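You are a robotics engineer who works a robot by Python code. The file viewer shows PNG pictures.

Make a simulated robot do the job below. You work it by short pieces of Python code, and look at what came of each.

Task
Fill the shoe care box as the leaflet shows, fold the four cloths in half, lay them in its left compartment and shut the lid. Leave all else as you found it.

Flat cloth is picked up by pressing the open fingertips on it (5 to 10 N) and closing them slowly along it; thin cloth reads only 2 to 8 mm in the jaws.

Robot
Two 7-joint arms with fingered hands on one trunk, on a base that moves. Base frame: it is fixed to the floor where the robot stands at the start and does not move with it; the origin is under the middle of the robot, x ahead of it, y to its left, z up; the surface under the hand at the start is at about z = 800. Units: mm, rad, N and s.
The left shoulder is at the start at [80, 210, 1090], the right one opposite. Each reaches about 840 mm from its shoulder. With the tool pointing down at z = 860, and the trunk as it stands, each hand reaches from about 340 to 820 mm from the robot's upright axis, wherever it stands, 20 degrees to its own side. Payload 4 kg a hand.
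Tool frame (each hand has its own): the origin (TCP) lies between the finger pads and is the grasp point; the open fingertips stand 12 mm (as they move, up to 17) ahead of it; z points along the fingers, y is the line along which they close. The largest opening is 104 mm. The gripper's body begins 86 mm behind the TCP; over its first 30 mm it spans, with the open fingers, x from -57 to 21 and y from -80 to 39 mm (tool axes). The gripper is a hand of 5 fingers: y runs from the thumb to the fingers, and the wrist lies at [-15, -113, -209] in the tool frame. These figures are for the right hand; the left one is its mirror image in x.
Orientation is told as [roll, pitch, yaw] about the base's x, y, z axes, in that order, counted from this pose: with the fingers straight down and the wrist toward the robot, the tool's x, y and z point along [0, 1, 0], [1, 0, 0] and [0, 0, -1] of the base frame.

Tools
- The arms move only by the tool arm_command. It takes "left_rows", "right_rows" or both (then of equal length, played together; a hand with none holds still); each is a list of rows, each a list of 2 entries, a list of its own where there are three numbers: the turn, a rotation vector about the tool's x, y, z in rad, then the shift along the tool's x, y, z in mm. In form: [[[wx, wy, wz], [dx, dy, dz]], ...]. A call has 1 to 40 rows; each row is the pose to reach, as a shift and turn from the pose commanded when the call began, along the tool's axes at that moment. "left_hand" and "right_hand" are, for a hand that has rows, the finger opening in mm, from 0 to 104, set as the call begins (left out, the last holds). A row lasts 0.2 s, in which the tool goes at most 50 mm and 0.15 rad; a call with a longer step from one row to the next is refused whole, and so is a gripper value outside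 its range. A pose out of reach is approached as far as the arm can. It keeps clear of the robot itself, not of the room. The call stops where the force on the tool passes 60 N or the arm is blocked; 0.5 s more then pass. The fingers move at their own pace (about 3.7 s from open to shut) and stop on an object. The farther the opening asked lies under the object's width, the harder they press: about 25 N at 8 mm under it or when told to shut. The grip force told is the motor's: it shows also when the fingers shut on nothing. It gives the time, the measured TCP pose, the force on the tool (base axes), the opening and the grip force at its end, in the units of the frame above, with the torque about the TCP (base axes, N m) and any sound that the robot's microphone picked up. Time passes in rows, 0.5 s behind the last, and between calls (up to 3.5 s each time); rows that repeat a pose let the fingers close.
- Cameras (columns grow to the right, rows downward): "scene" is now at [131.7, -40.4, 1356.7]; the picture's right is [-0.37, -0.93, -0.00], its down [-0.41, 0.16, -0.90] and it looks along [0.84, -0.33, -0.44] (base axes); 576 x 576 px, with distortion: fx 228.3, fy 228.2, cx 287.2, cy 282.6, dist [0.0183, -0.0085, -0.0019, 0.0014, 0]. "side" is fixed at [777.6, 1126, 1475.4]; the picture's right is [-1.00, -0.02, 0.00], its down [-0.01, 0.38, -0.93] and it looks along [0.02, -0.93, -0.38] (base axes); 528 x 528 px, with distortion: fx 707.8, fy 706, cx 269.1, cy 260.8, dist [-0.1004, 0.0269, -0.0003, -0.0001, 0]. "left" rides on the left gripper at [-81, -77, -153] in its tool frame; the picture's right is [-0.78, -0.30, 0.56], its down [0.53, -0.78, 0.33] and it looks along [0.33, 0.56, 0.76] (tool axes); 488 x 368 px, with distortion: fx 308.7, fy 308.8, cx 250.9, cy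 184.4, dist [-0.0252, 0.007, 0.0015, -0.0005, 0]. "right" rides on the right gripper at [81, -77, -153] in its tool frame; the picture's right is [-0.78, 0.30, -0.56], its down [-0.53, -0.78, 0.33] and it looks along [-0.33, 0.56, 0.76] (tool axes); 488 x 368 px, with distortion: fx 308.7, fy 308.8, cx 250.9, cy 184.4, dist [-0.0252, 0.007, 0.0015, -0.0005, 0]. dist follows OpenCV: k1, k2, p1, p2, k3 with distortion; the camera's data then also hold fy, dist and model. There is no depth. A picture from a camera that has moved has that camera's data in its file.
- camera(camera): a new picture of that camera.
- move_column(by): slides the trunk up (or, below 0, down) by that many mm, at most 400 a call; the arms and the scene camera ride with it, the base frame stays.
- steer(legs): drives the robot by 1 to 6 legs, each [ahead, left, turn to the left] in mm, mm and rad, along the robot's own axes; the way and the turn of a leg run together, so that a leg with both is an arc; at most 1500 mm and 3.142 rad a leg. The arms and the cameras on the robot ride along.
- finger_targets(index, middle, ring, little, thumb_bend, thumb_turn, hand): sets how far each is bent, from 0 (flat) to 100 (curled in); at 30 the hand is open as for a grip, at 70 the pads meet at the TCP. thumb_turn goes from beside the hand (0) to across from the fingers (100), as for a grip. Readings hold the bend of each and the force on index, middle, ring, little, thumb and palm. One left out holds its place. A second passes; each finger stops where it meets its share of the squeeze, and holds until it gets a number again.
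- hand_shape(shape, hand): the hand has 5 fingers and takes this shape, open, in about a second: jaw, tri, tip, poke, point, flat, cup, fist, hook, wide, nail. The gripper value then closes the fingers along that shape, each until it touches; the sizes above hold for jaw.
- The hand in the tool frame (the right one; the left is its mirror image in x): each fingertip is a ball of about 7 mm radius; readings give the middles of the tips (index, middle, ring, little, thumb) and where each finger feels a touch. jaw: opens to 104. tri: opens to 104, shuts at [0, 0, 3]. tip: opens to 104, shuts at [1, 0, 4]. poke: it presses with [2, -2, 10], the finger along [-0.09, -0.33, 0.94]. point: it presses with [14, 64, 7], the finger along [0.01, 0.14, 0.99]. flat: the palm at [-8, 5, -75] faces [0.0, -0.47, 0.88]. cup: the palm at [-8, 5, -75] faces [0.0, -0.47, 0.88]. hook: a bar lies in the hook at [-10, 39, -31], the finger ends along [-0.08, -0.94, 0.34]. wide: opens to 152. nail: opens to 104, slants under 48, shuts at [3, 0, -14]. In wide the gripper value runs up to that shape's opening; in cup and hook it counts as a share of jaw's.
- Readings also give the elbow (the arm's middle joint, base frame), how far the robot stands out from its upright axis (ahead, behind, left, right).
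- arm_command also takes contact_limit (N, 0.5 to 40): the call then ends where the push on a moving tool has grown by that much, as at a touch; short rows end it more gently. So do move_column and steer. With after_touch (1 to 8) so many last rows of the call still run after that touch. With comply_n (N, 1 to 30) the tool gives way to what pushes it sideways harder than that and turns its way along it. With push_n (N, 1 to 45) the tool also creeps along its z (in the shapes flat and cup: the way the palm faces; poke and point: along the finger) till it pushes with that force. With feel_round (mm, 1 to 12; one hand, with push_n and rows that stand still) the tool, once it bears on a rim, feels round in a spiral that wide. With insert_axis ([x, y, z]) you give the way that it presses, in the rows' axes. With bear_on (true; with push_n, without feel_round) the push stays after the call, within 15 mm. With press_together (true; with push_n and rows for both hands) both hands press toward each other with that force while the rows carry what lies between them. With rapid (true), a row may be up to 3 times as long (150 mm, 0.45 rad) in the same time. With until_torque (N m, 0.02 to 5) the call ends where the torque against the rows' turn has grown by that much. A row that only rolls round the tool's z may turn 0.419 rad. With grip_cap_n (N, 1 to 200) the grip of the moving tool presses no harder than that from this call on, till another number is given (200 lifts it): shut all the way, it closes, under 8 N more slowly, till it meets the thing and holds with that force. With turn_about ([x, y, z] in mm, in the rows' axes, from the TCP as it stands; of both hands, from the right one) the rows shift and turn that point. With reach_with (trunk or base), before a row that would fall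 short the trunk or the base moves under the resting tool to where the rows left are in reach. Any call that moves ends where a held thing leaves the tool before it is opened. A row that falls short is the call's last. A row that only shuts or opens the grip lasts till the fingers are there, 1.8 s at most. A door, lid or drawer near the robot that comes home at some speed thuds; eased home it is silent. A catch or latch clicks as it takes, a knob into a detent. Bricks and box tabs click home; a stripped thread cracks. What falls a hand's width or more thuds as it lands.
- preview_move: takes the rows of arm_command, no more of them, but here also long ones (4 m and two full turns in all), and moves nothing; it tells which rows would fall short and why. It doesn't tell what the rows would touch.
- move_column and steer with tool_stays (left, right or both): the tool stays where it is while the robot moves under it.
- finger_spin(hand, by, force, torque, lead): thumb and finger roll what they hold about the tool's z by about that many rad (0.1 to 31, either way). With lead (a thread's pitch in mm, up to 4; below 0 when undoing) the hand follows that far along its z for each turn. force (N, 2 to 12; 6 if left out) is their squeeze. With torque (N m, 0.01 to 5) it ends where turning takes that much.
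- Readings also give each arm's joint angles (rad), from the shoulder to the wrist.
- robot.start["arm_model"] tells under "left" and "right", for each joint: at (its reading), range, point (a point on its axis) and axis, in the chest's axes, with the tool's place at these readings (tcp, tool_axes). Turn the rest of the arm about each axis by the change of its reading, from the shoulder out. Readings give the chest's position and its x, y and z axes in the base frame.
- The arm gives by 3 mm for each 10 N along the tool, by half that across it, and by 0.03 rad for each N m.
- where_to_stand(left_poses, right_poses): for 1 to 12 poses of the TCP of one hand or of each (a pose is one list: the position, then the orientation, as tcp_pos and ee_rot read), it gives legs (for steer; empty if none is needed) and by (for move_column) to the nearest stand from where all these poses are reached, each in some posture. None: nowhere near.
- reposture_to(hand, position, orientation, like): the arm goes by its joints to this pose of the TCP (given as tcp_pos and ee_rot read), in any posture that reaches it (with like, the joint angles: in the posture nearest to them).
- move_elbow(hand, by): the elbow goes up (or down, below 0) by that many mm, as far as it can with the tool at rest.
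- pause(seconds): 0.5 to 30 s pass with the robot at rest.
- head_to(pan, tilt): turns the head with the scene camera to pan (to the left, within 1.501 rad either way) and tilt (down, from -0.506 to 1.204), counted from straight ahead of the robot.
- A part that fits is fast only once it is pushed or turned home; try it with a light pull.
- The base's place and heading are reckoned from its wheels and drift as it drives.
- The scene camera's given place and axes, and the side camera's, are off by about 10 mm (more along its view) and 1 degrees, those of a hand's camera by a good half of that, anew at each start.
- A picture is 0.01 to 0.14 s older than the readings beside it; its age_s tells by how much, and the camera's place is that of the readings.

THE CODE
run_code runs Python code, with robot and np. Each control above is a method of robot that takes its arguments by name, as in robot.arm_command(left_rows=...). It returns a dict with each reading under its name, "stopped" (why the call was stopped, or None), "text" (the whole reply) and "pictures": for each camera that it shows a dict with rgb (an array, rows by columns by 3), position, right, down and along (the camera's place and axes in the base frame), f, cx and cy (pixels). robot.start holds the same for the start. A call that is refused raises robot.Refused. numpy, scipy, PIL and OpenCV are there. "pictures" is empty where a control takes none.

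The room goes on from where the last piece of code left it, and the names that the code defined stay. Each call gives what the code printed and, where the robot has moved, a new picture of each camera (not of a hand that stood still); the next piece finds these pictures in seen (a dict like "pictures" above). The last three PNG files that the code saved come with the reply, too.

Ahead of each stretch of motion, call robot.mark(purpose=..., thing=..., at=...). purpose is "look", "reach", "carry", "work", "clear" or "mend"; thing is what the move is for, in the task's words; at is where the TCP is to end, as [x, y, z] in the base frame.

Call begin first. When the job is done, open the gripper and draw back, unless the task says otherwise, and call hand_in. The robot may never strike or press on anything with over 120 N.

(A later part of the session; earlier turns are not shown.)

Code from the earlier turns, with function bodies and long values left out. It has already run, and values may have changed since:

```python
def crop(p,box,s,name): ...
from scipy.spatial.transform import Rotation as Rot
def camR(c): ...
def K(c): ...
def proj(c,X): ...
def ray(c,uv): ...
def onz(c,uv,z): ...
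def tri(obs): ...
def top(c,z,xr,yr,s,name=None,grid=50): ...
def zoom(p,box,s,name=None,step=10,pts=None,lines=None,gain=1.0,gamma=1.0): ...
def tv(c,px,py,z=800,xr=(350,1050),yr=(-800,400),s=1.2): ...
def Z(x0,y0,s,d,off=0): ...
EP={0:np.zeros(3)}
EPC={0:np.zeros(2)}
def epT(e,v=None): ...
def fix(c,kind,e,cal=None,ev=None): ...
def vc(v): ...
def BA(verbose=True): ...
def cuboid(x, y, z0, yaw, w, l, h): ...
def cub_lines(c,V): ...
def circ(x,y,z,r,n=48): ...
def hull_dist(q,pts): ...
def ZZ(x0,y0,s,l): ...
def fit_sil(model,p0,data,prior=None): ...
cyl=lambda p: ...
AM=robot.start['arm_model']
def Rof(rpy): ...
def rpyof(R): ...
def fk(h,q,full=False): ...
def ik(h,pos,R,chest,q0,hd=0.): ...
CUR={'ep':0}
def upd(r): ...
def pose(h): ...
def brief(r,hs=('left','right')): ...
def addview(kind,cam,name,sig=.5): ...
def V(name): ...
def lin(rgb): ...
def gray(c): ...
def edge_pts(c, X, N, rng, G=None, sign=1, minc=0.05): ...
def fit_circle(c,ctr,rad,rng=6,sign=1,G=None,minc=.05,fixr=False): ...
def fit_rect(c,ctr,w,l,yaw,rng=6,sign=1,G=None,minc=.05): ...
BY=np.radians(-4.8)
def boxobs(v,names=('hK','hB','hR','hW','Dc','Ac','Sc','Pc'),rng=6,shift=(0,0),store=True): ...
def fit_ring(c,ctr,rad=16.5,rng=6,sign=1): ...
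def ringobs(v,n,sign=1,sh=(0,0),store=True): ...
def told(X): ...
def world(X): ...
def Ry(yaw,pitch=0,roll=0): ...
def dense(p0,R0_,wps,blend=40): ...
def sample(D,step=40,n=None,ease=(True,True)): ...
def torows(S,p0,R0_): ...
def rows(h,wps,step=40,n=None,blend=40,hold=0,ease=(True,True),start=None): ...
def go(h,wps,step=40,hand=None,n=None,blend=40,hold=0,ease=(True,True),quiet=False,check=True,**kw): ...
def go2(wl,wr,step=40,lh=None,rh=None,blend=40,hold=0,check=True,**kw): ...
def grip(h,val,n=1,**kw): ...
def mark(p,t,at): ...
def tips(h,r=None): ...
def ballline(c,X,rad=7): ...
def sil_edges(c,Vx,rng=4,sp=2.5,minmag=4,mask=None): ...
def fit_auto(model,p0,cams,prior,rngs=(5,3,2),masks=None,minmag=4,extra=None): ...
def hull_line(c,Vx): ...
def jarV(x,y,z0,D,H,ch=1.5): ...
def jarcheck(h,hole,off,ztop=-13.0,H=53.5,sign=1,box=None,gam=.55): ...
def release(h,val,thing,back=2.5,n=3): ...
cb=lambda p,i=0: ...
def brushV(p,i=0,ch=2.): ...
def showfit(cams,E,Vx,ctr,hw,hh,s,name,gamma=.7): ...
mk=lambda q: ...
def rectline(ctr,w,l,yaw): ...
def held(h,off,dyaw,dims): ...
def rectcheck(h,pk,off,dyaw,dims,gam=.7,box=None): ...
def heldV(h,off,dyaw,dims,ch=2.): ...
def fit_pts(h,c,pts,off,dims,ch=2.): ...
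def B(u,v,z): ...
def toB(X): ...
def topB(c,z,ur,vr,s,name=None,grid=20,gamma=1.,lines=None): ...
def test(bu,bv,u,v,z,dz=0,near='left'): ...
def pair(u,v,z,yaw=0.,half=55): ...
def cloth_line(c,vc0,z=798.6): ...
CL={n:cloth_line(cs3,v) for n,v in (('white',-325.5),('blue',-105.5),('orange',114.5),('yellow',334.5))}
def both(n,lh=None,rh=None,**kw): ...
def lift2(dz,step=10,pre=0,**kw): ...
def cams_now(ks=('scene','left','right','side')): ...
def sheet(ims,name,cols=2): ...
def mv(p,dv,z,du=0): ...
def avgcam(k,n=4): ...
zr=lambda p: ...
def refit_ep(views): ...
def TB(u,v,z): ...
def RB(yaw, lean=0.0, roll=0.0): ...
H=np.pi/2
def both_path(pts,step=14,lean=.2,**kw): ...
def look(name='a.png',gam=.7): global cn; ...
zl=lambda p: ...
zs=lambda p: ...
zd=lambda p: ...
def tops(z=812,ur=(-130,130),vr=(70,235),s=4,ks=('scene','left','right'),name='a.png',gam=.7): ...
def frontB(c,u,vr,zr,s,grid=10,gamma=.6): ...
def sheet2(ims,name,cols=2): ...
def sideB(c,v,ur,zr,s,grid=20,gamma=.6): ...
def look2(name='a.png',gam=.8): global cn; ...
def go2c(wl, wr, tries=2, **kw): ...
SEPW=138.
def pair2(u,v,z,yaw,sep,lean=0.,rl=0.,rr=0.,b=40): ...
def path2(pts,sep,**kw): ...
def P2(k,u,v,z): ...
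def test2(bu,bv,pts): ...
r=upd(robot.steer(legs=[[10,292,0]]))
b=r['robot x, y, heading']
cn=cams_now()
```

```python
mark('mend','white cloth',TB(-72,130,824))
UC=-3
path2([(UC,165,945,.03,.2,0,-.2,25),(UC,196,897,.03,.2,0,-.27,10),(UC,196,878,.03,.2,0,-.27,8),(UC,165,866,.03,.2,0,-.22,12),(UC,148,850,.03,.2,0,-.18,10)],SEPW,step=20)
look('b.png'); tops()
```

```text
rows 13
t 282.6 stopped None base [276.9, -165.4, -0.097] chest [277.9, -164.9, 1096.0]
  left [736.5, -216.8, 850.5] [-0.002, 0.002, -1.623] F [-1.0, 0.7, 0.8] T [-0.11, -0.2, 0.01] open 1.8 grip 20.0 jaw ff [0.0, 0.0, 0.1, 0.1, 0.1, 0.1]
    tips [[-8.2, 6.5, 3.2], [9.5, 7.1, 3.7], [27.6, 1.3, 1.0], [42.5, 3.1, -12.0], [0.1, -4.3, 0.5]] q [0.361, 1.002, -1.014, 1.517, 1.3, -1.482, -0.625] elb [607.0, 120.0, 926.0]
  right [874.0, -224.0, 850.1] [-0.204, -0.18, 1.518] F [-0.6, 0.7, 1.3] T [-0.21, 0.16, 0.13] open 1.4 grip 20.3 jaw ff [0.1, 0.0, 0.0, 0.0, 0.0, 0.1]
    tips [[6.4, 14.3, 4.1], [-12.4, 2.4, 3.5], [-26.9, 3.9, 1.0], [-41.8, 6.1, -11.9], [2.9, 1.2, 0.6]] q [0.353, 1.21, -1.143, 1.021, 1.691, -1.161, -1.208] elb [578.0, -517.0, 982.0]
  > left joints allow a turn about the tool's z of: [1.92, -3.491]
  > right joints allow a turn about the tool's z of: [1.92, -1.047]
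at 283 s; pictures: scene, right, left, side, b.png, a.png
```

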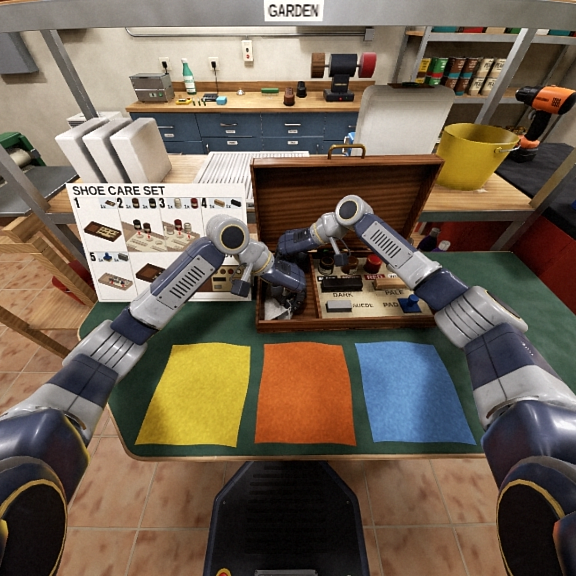

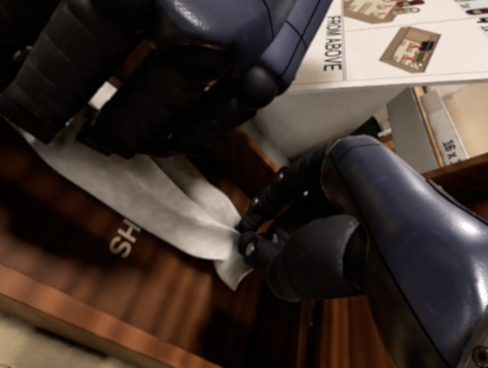

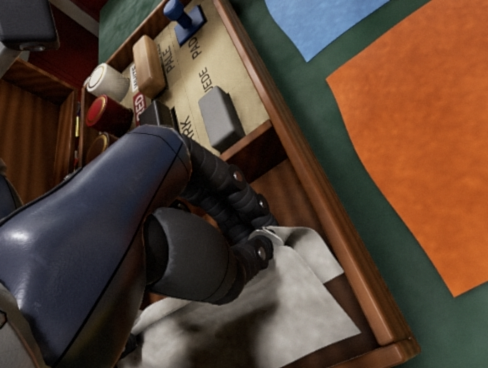

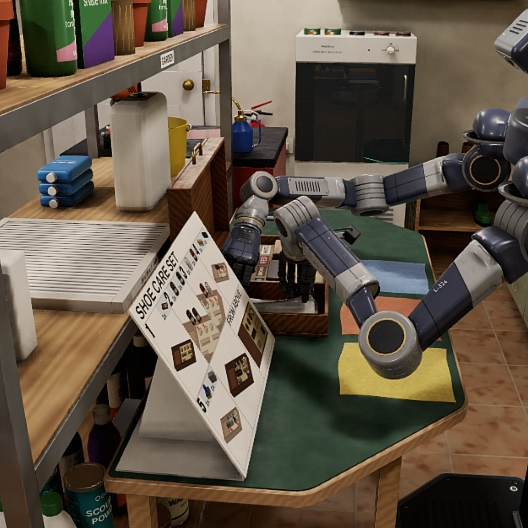

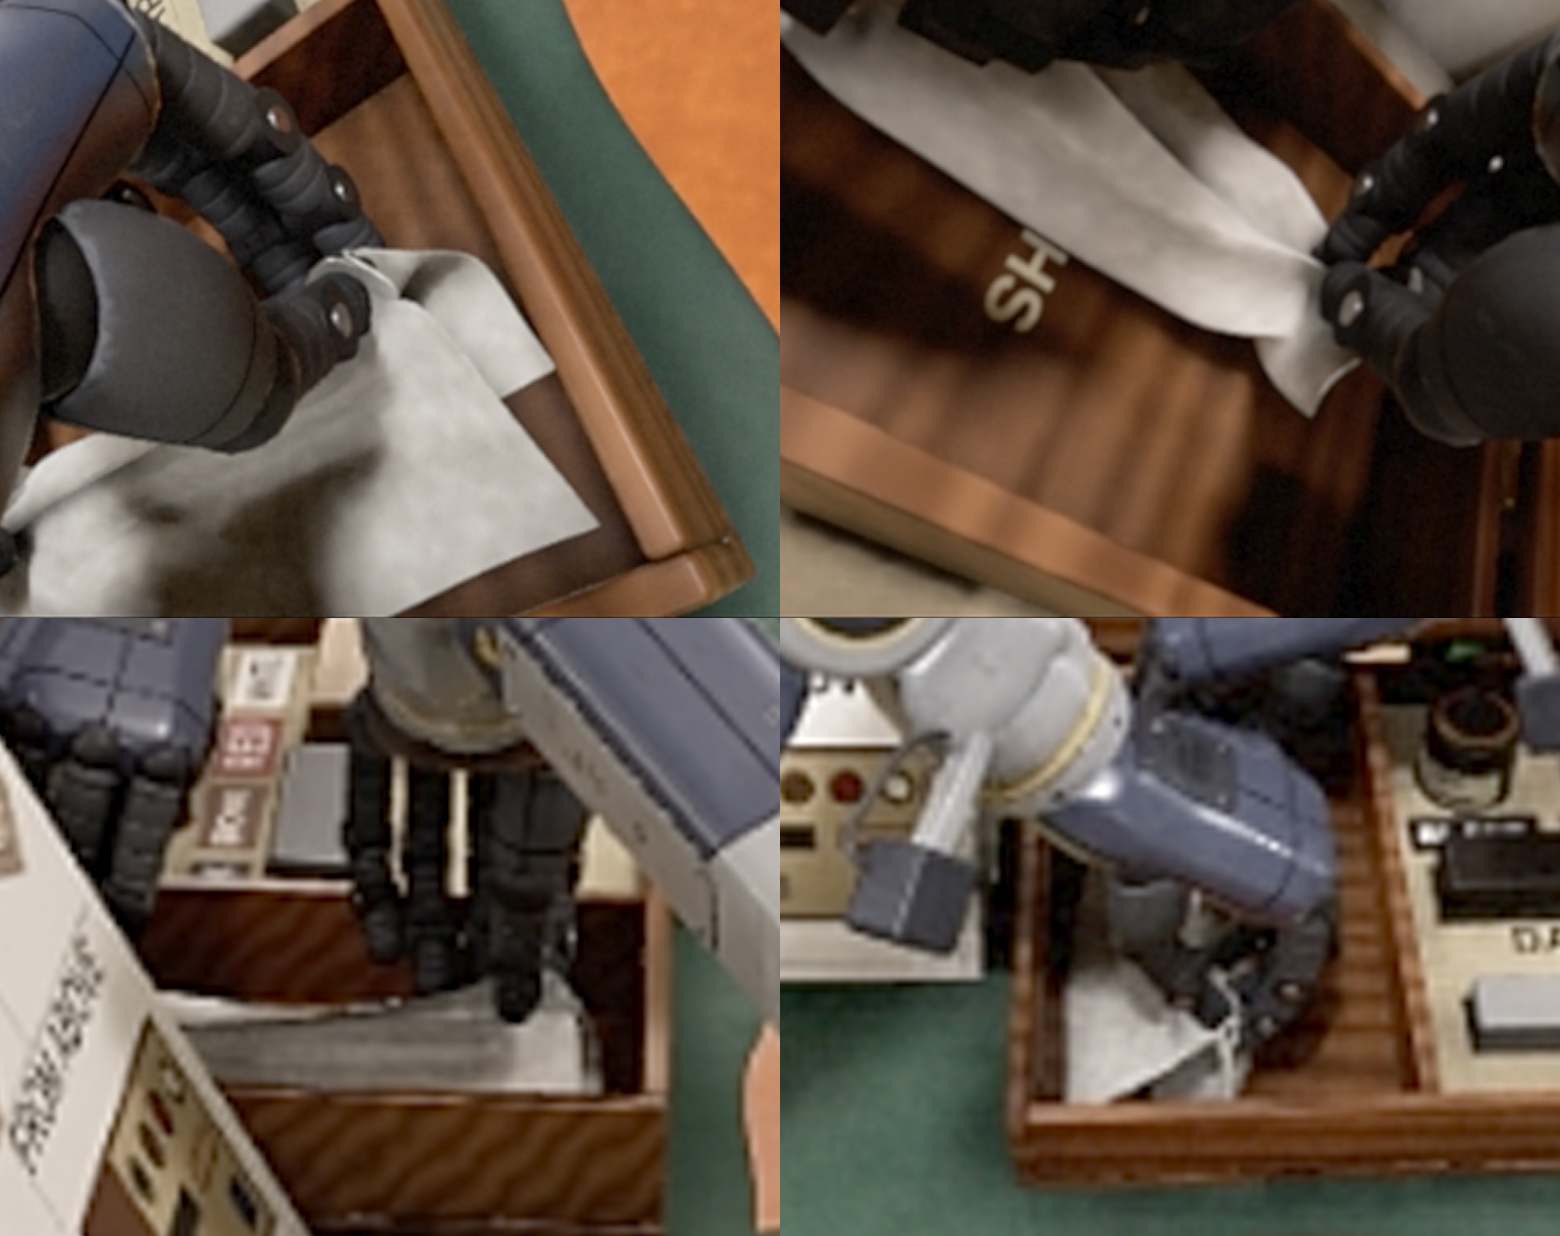

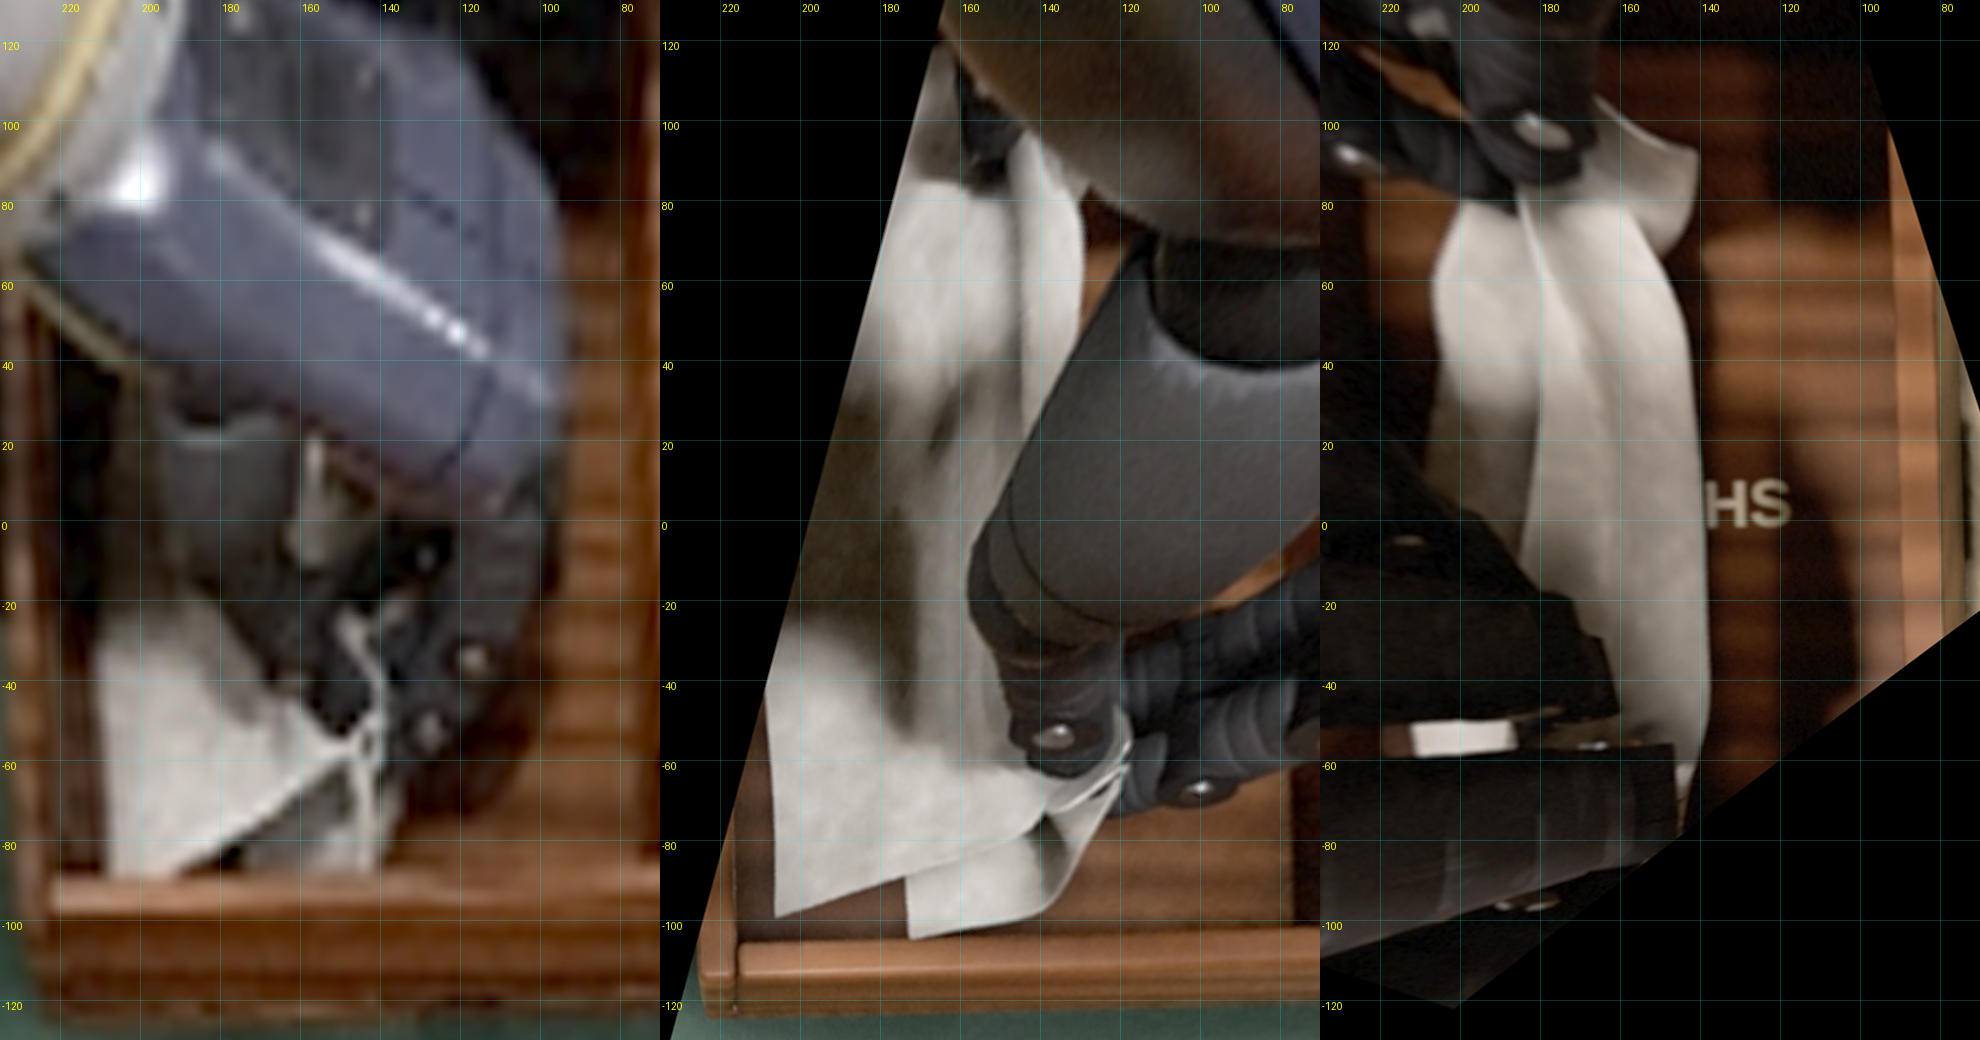

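```python
mark('mend','white cloth',TB(-72,109,834))
path2([(UC,125,848,.03,.2,0,-.08,10),(UC,106,844,.03,.2,0,0,4),(UC,111,834,.03,.2,0,0,4)],SEPW,step=12)
look('b.png'); tops()
```

```text
rows 9
t 284.9 stopped None base [276.9, -165.4, -0.097] chest [277.7, -164.6, 1096.0]
  left [732.9, -253.1, 834.4] [0.0, -0.004, -1.621] F [-0.8, 0.4, 3.6] T [0.12, -0.33, 0.11] open 1.6 grip 20.2 jaw ff [0.0, 2.0, 0.0, 0.1, 0.1, 0.0]
    tips [[-8.2, 6.5, 3.2], [9.9, 5.7, 3.7], [27.6, 1.3, 1.0], [42.5, 3.1, -12.0], [0.1, -4.3, 0.5]] q [0.267, 0.986, -1.026, 1.463, 1.248, -1.412, -0.599] elb [611.0, 97.0, 922.0]
  right [870.4, -260.2, 834.0] [-0.199, 0.012, 1.511] F [-0.6, -0.5, 2.6] T [-0.11, -0.04, 0.19] open 1.4 grip 20.7 jaw ff [0.0, 0.1, 0.0, 0.0, 0.0, 0.0]
    tips [[6.4, 14.3, 4.1], [-12.4, 2.4, 3.5], [-26.9, 3.9, 1.0], [-41.8, 6.1, -11.9], [2.9, 1.2, 0.6]] q [0.368, 1.26, -1.213, 1.033, 1.585, -1.227, -1.147] elb [580.0, -523.0, 998.0]
  > left_touch: [-, [10.9, 37.2, -16.9], -, -, -]
  > left joints allow a turn about the tool's z of: [1.396, -1.92]
  > right joints allow a turn about the tool's z of: [1.571, -1.047]
at 288 s; pictures: scene, right, left, side, b.png, a.png
```

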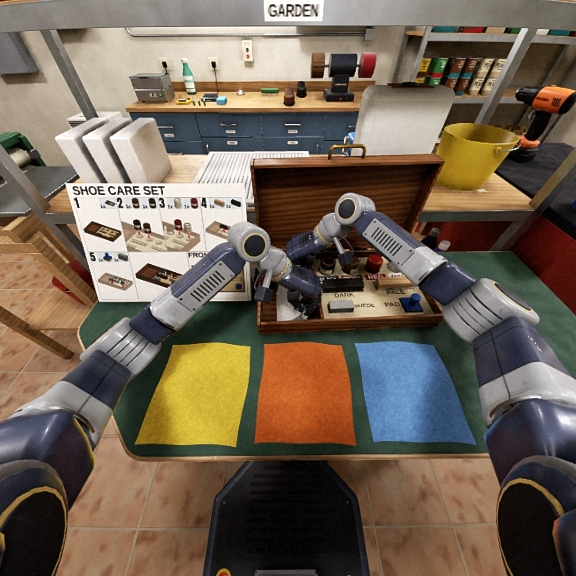

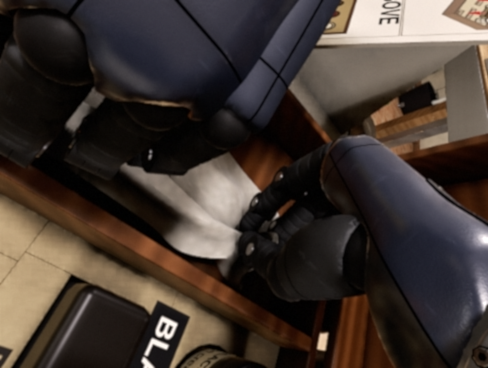

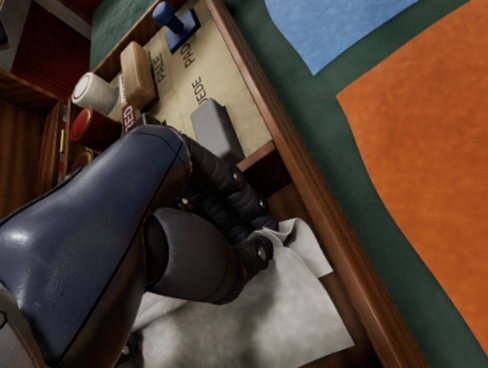

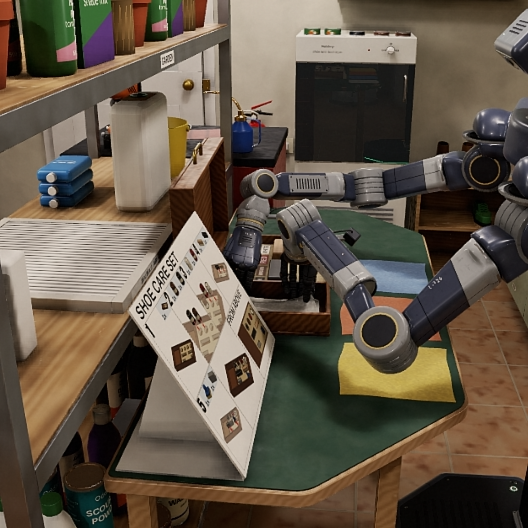

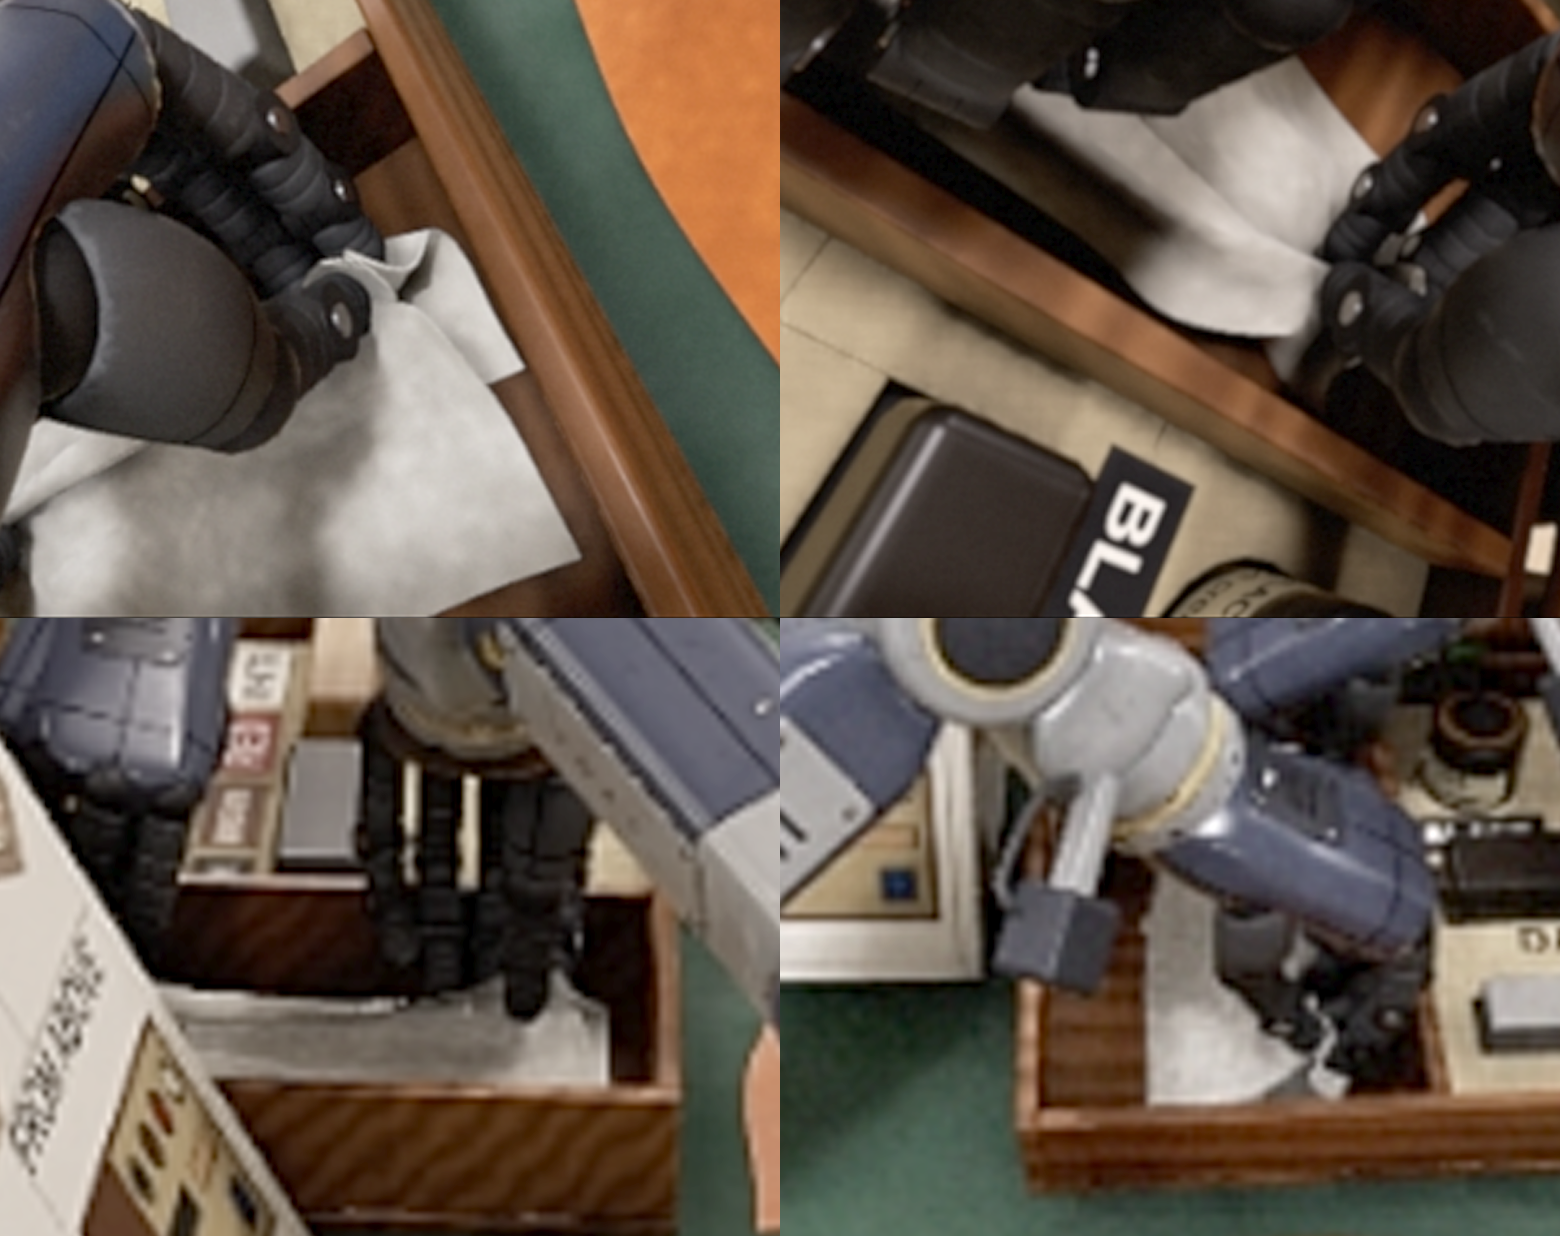

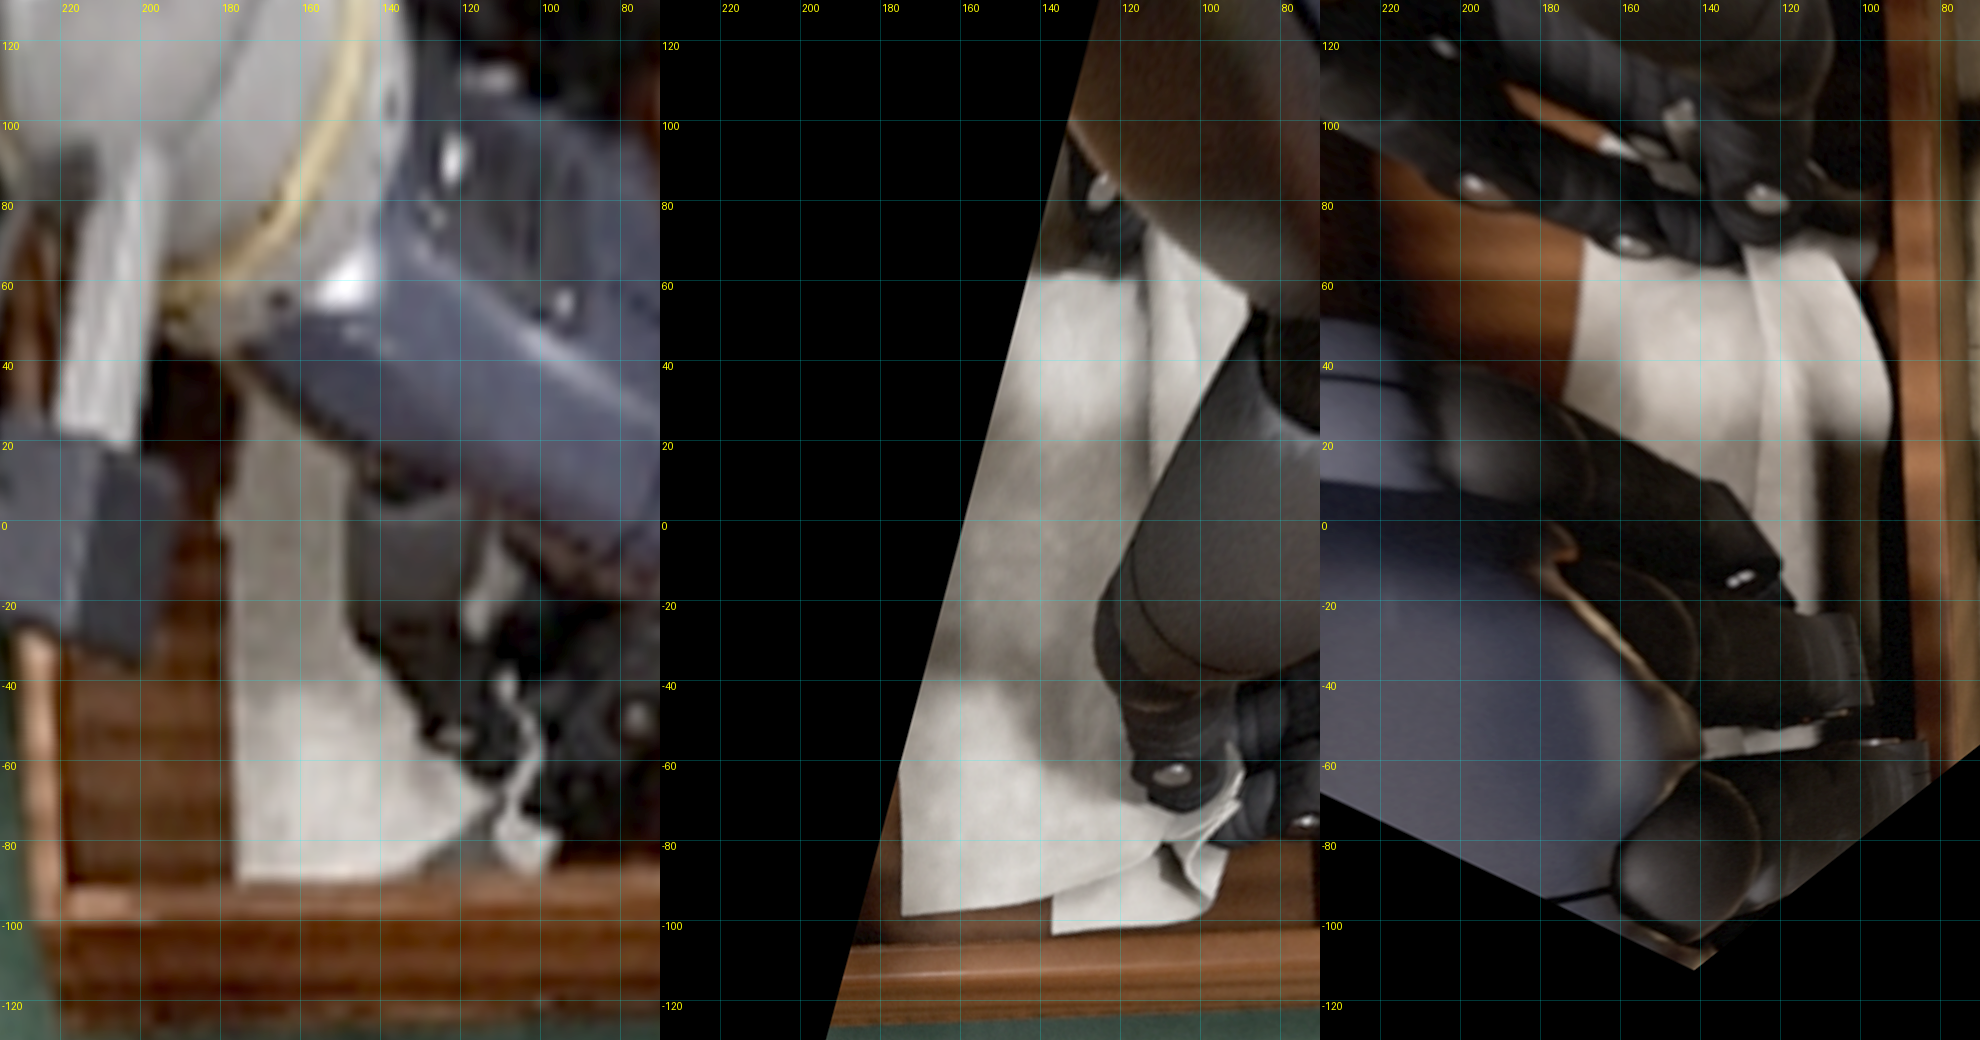

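```python
mark('mend','white cloth',TB(-72,142,828))
path2([(UC,123,834,.03,.2,-.08,-.08,8),(UC,145,828,.03,.2,-.35,-.35,4)],SEPW,step=16)
look('b.png'); tops()
```

```text
rows 10
t 291.6 stopped None base [276.9, -165.4, -0.099] chest [277.7, -165.2, 1095.4]
  left [735.9, -219.7, 827.7] [0.014, 0.354, -1.625] F [0.1, -0.8, 0.2] T [0.11, -0.2, -0.12] open 0.8 grip 20.0 jaw ff [0.0, 0.0, 0.0, 0.1, 0.0, 0.0]
    tips [[-5.7, 7.7, 4.3], [11.3, 5.8, 4.1], [27.6, 1.3, 1.0], [42.5, 3.1, -12.0], [0.7, -3.9, 1.6]] q [0.175, 1.152, -1.143, 1.386, 1.182, -1.607, -0.48] elb [641.0, 78.0, 966.0]
  right [874.2, -228.0, 828.1] [-0.208, -0.342, 1.52] F [-1.5, -1.3, 1.4] T [0.06, -0.18, 0.13] open 1.4 grip 19.6 jaw ff [0.0, 0.1, 0.0, 0.0, 0.1, 0.0]
    tips [[6.4, 14.3, 4.1], [-12.4, 2.4, 3.5], [-26.9, 3.9, 1.0], [-41.8, 6.1, -11.9], [2.9, 1.2, 0.6]] q [0.386, 1.087, -1.068, 0.977, 1.778, -1.14, -1.382] elb [558.0, -516.0, 947.0]
  > left joints allow a turn about the tool's z of: [1.222, -2.793]
  > right joints allow a turn about the tool's z of: [1.571, -1.047]
at 292 s; pictures: scene, right, left, side, b.png, a.png
```

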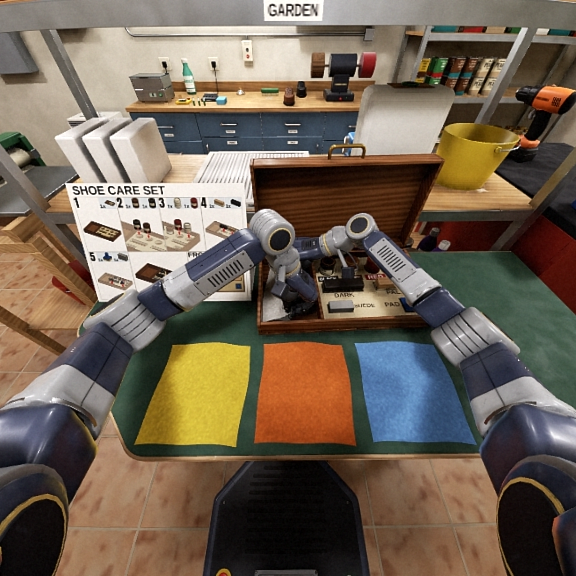

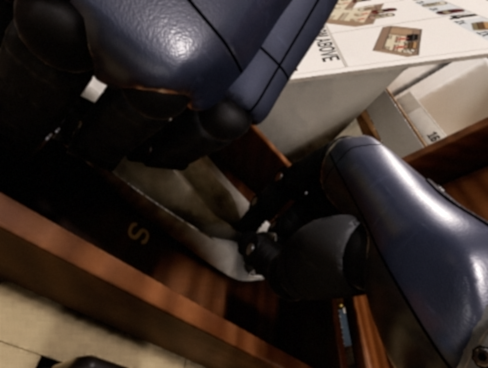

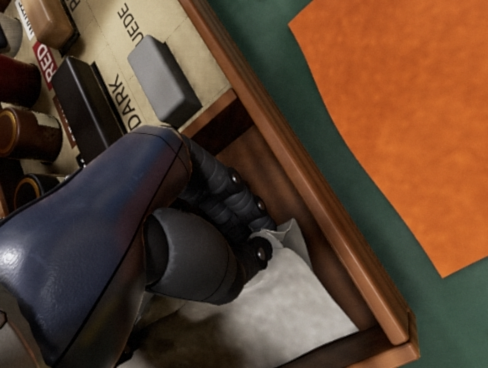

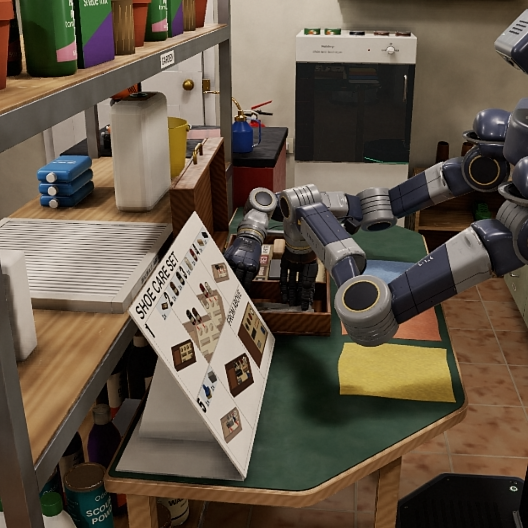

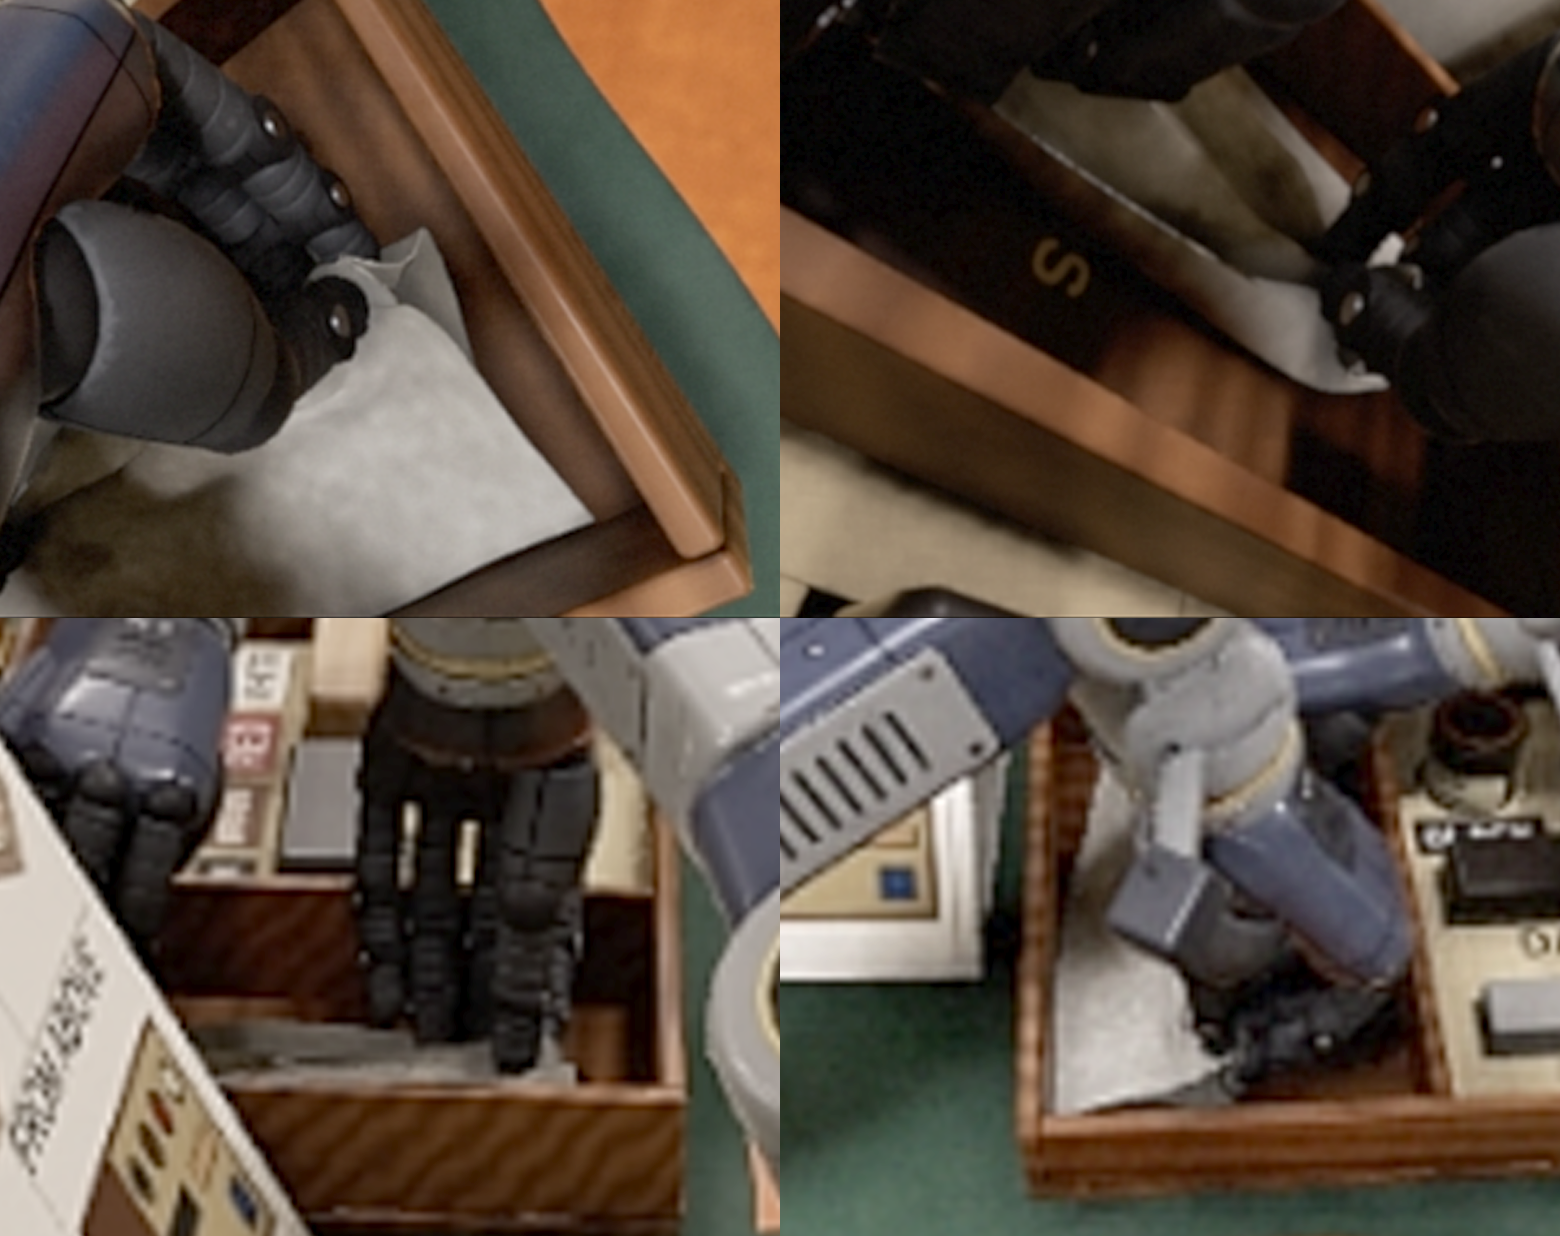

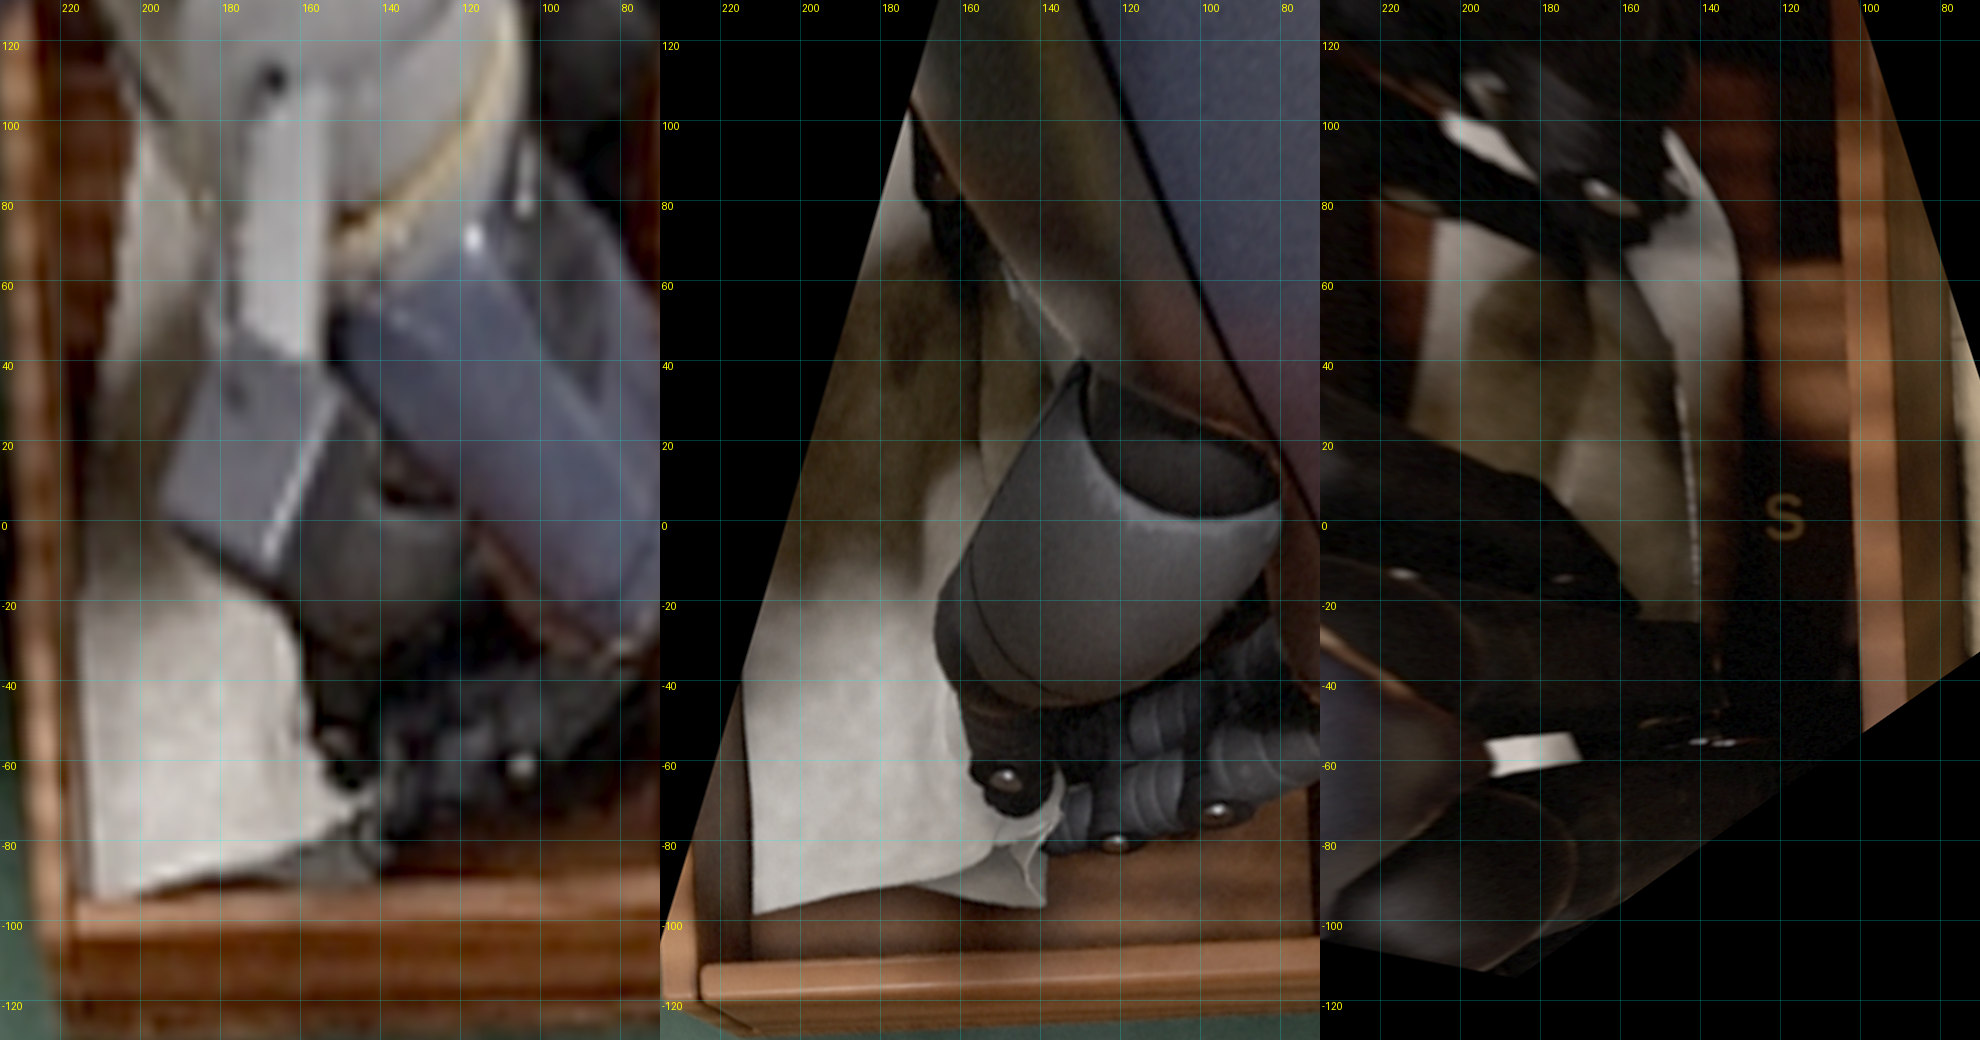

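```python
mark('mend','white cloth',TB(-72,164,825))
path2([(UC,166,825.5,.035,.2,-.42,-.42,4)],SEPW,step=7)
look('b.png',.55); tops(gam=.55)
```

```text
rows 6
t 293.0 stopped None base [276.9, -165.4, -0.099] chest [277.3, -165.2, 1095.4]
  left [738.1, -199.1, 825.8] [0.016, 0.415, -1.616] F [0.1, -1.8, 3.5] T [0.16, -0.23, -0.1] open 0.8 grip 19.9 jaw ff [0.0, 0.1, 0.0, 0.0, 0.1, 0.0]
    tips [[-5.8, 6.9, 4.3], [11.3, 5.8, 4.1], [27.6, 1.3, 1.0], [42.5, 3.1, -12.0], [0.7, -3.9, 1.6]] q [0.199, 1.161, -1.161, 1.396, 1.168, -1.653, -0.48] elb [642.0, 85.0, 968.0]
  right [875.2, -205.6, 826.0] [-0.223, -0.414, 1.527] F [-1.0, -2.0, 3.4] T [-0.15, 0.06, 0.2] open 1.4 grip 19.9 jaw ff [0.1, 0.0, 0.0, 0.1, 0.0, 0.0]
    tips [[6.4, 14.3, 4.1], [-12.4, 2.4, 3.5], [-26.9, 3.9, 1.0], [-41.8, 6.1, -11.9], [2.9, 1.2, 0.6]] q [0.351, 1.042, -1.031, 0.965, 1.803, -1.1, -1.428] elb [557.0, -505.0, 935.0]
  > left joints allow a turn about the tool's z of: [1.396, -2.793]
  > right joints allow a turn about the tool's z of: [1.571, -1.047]
at 293 s; pictures: scene, right, left, side, b.png, a.png
```

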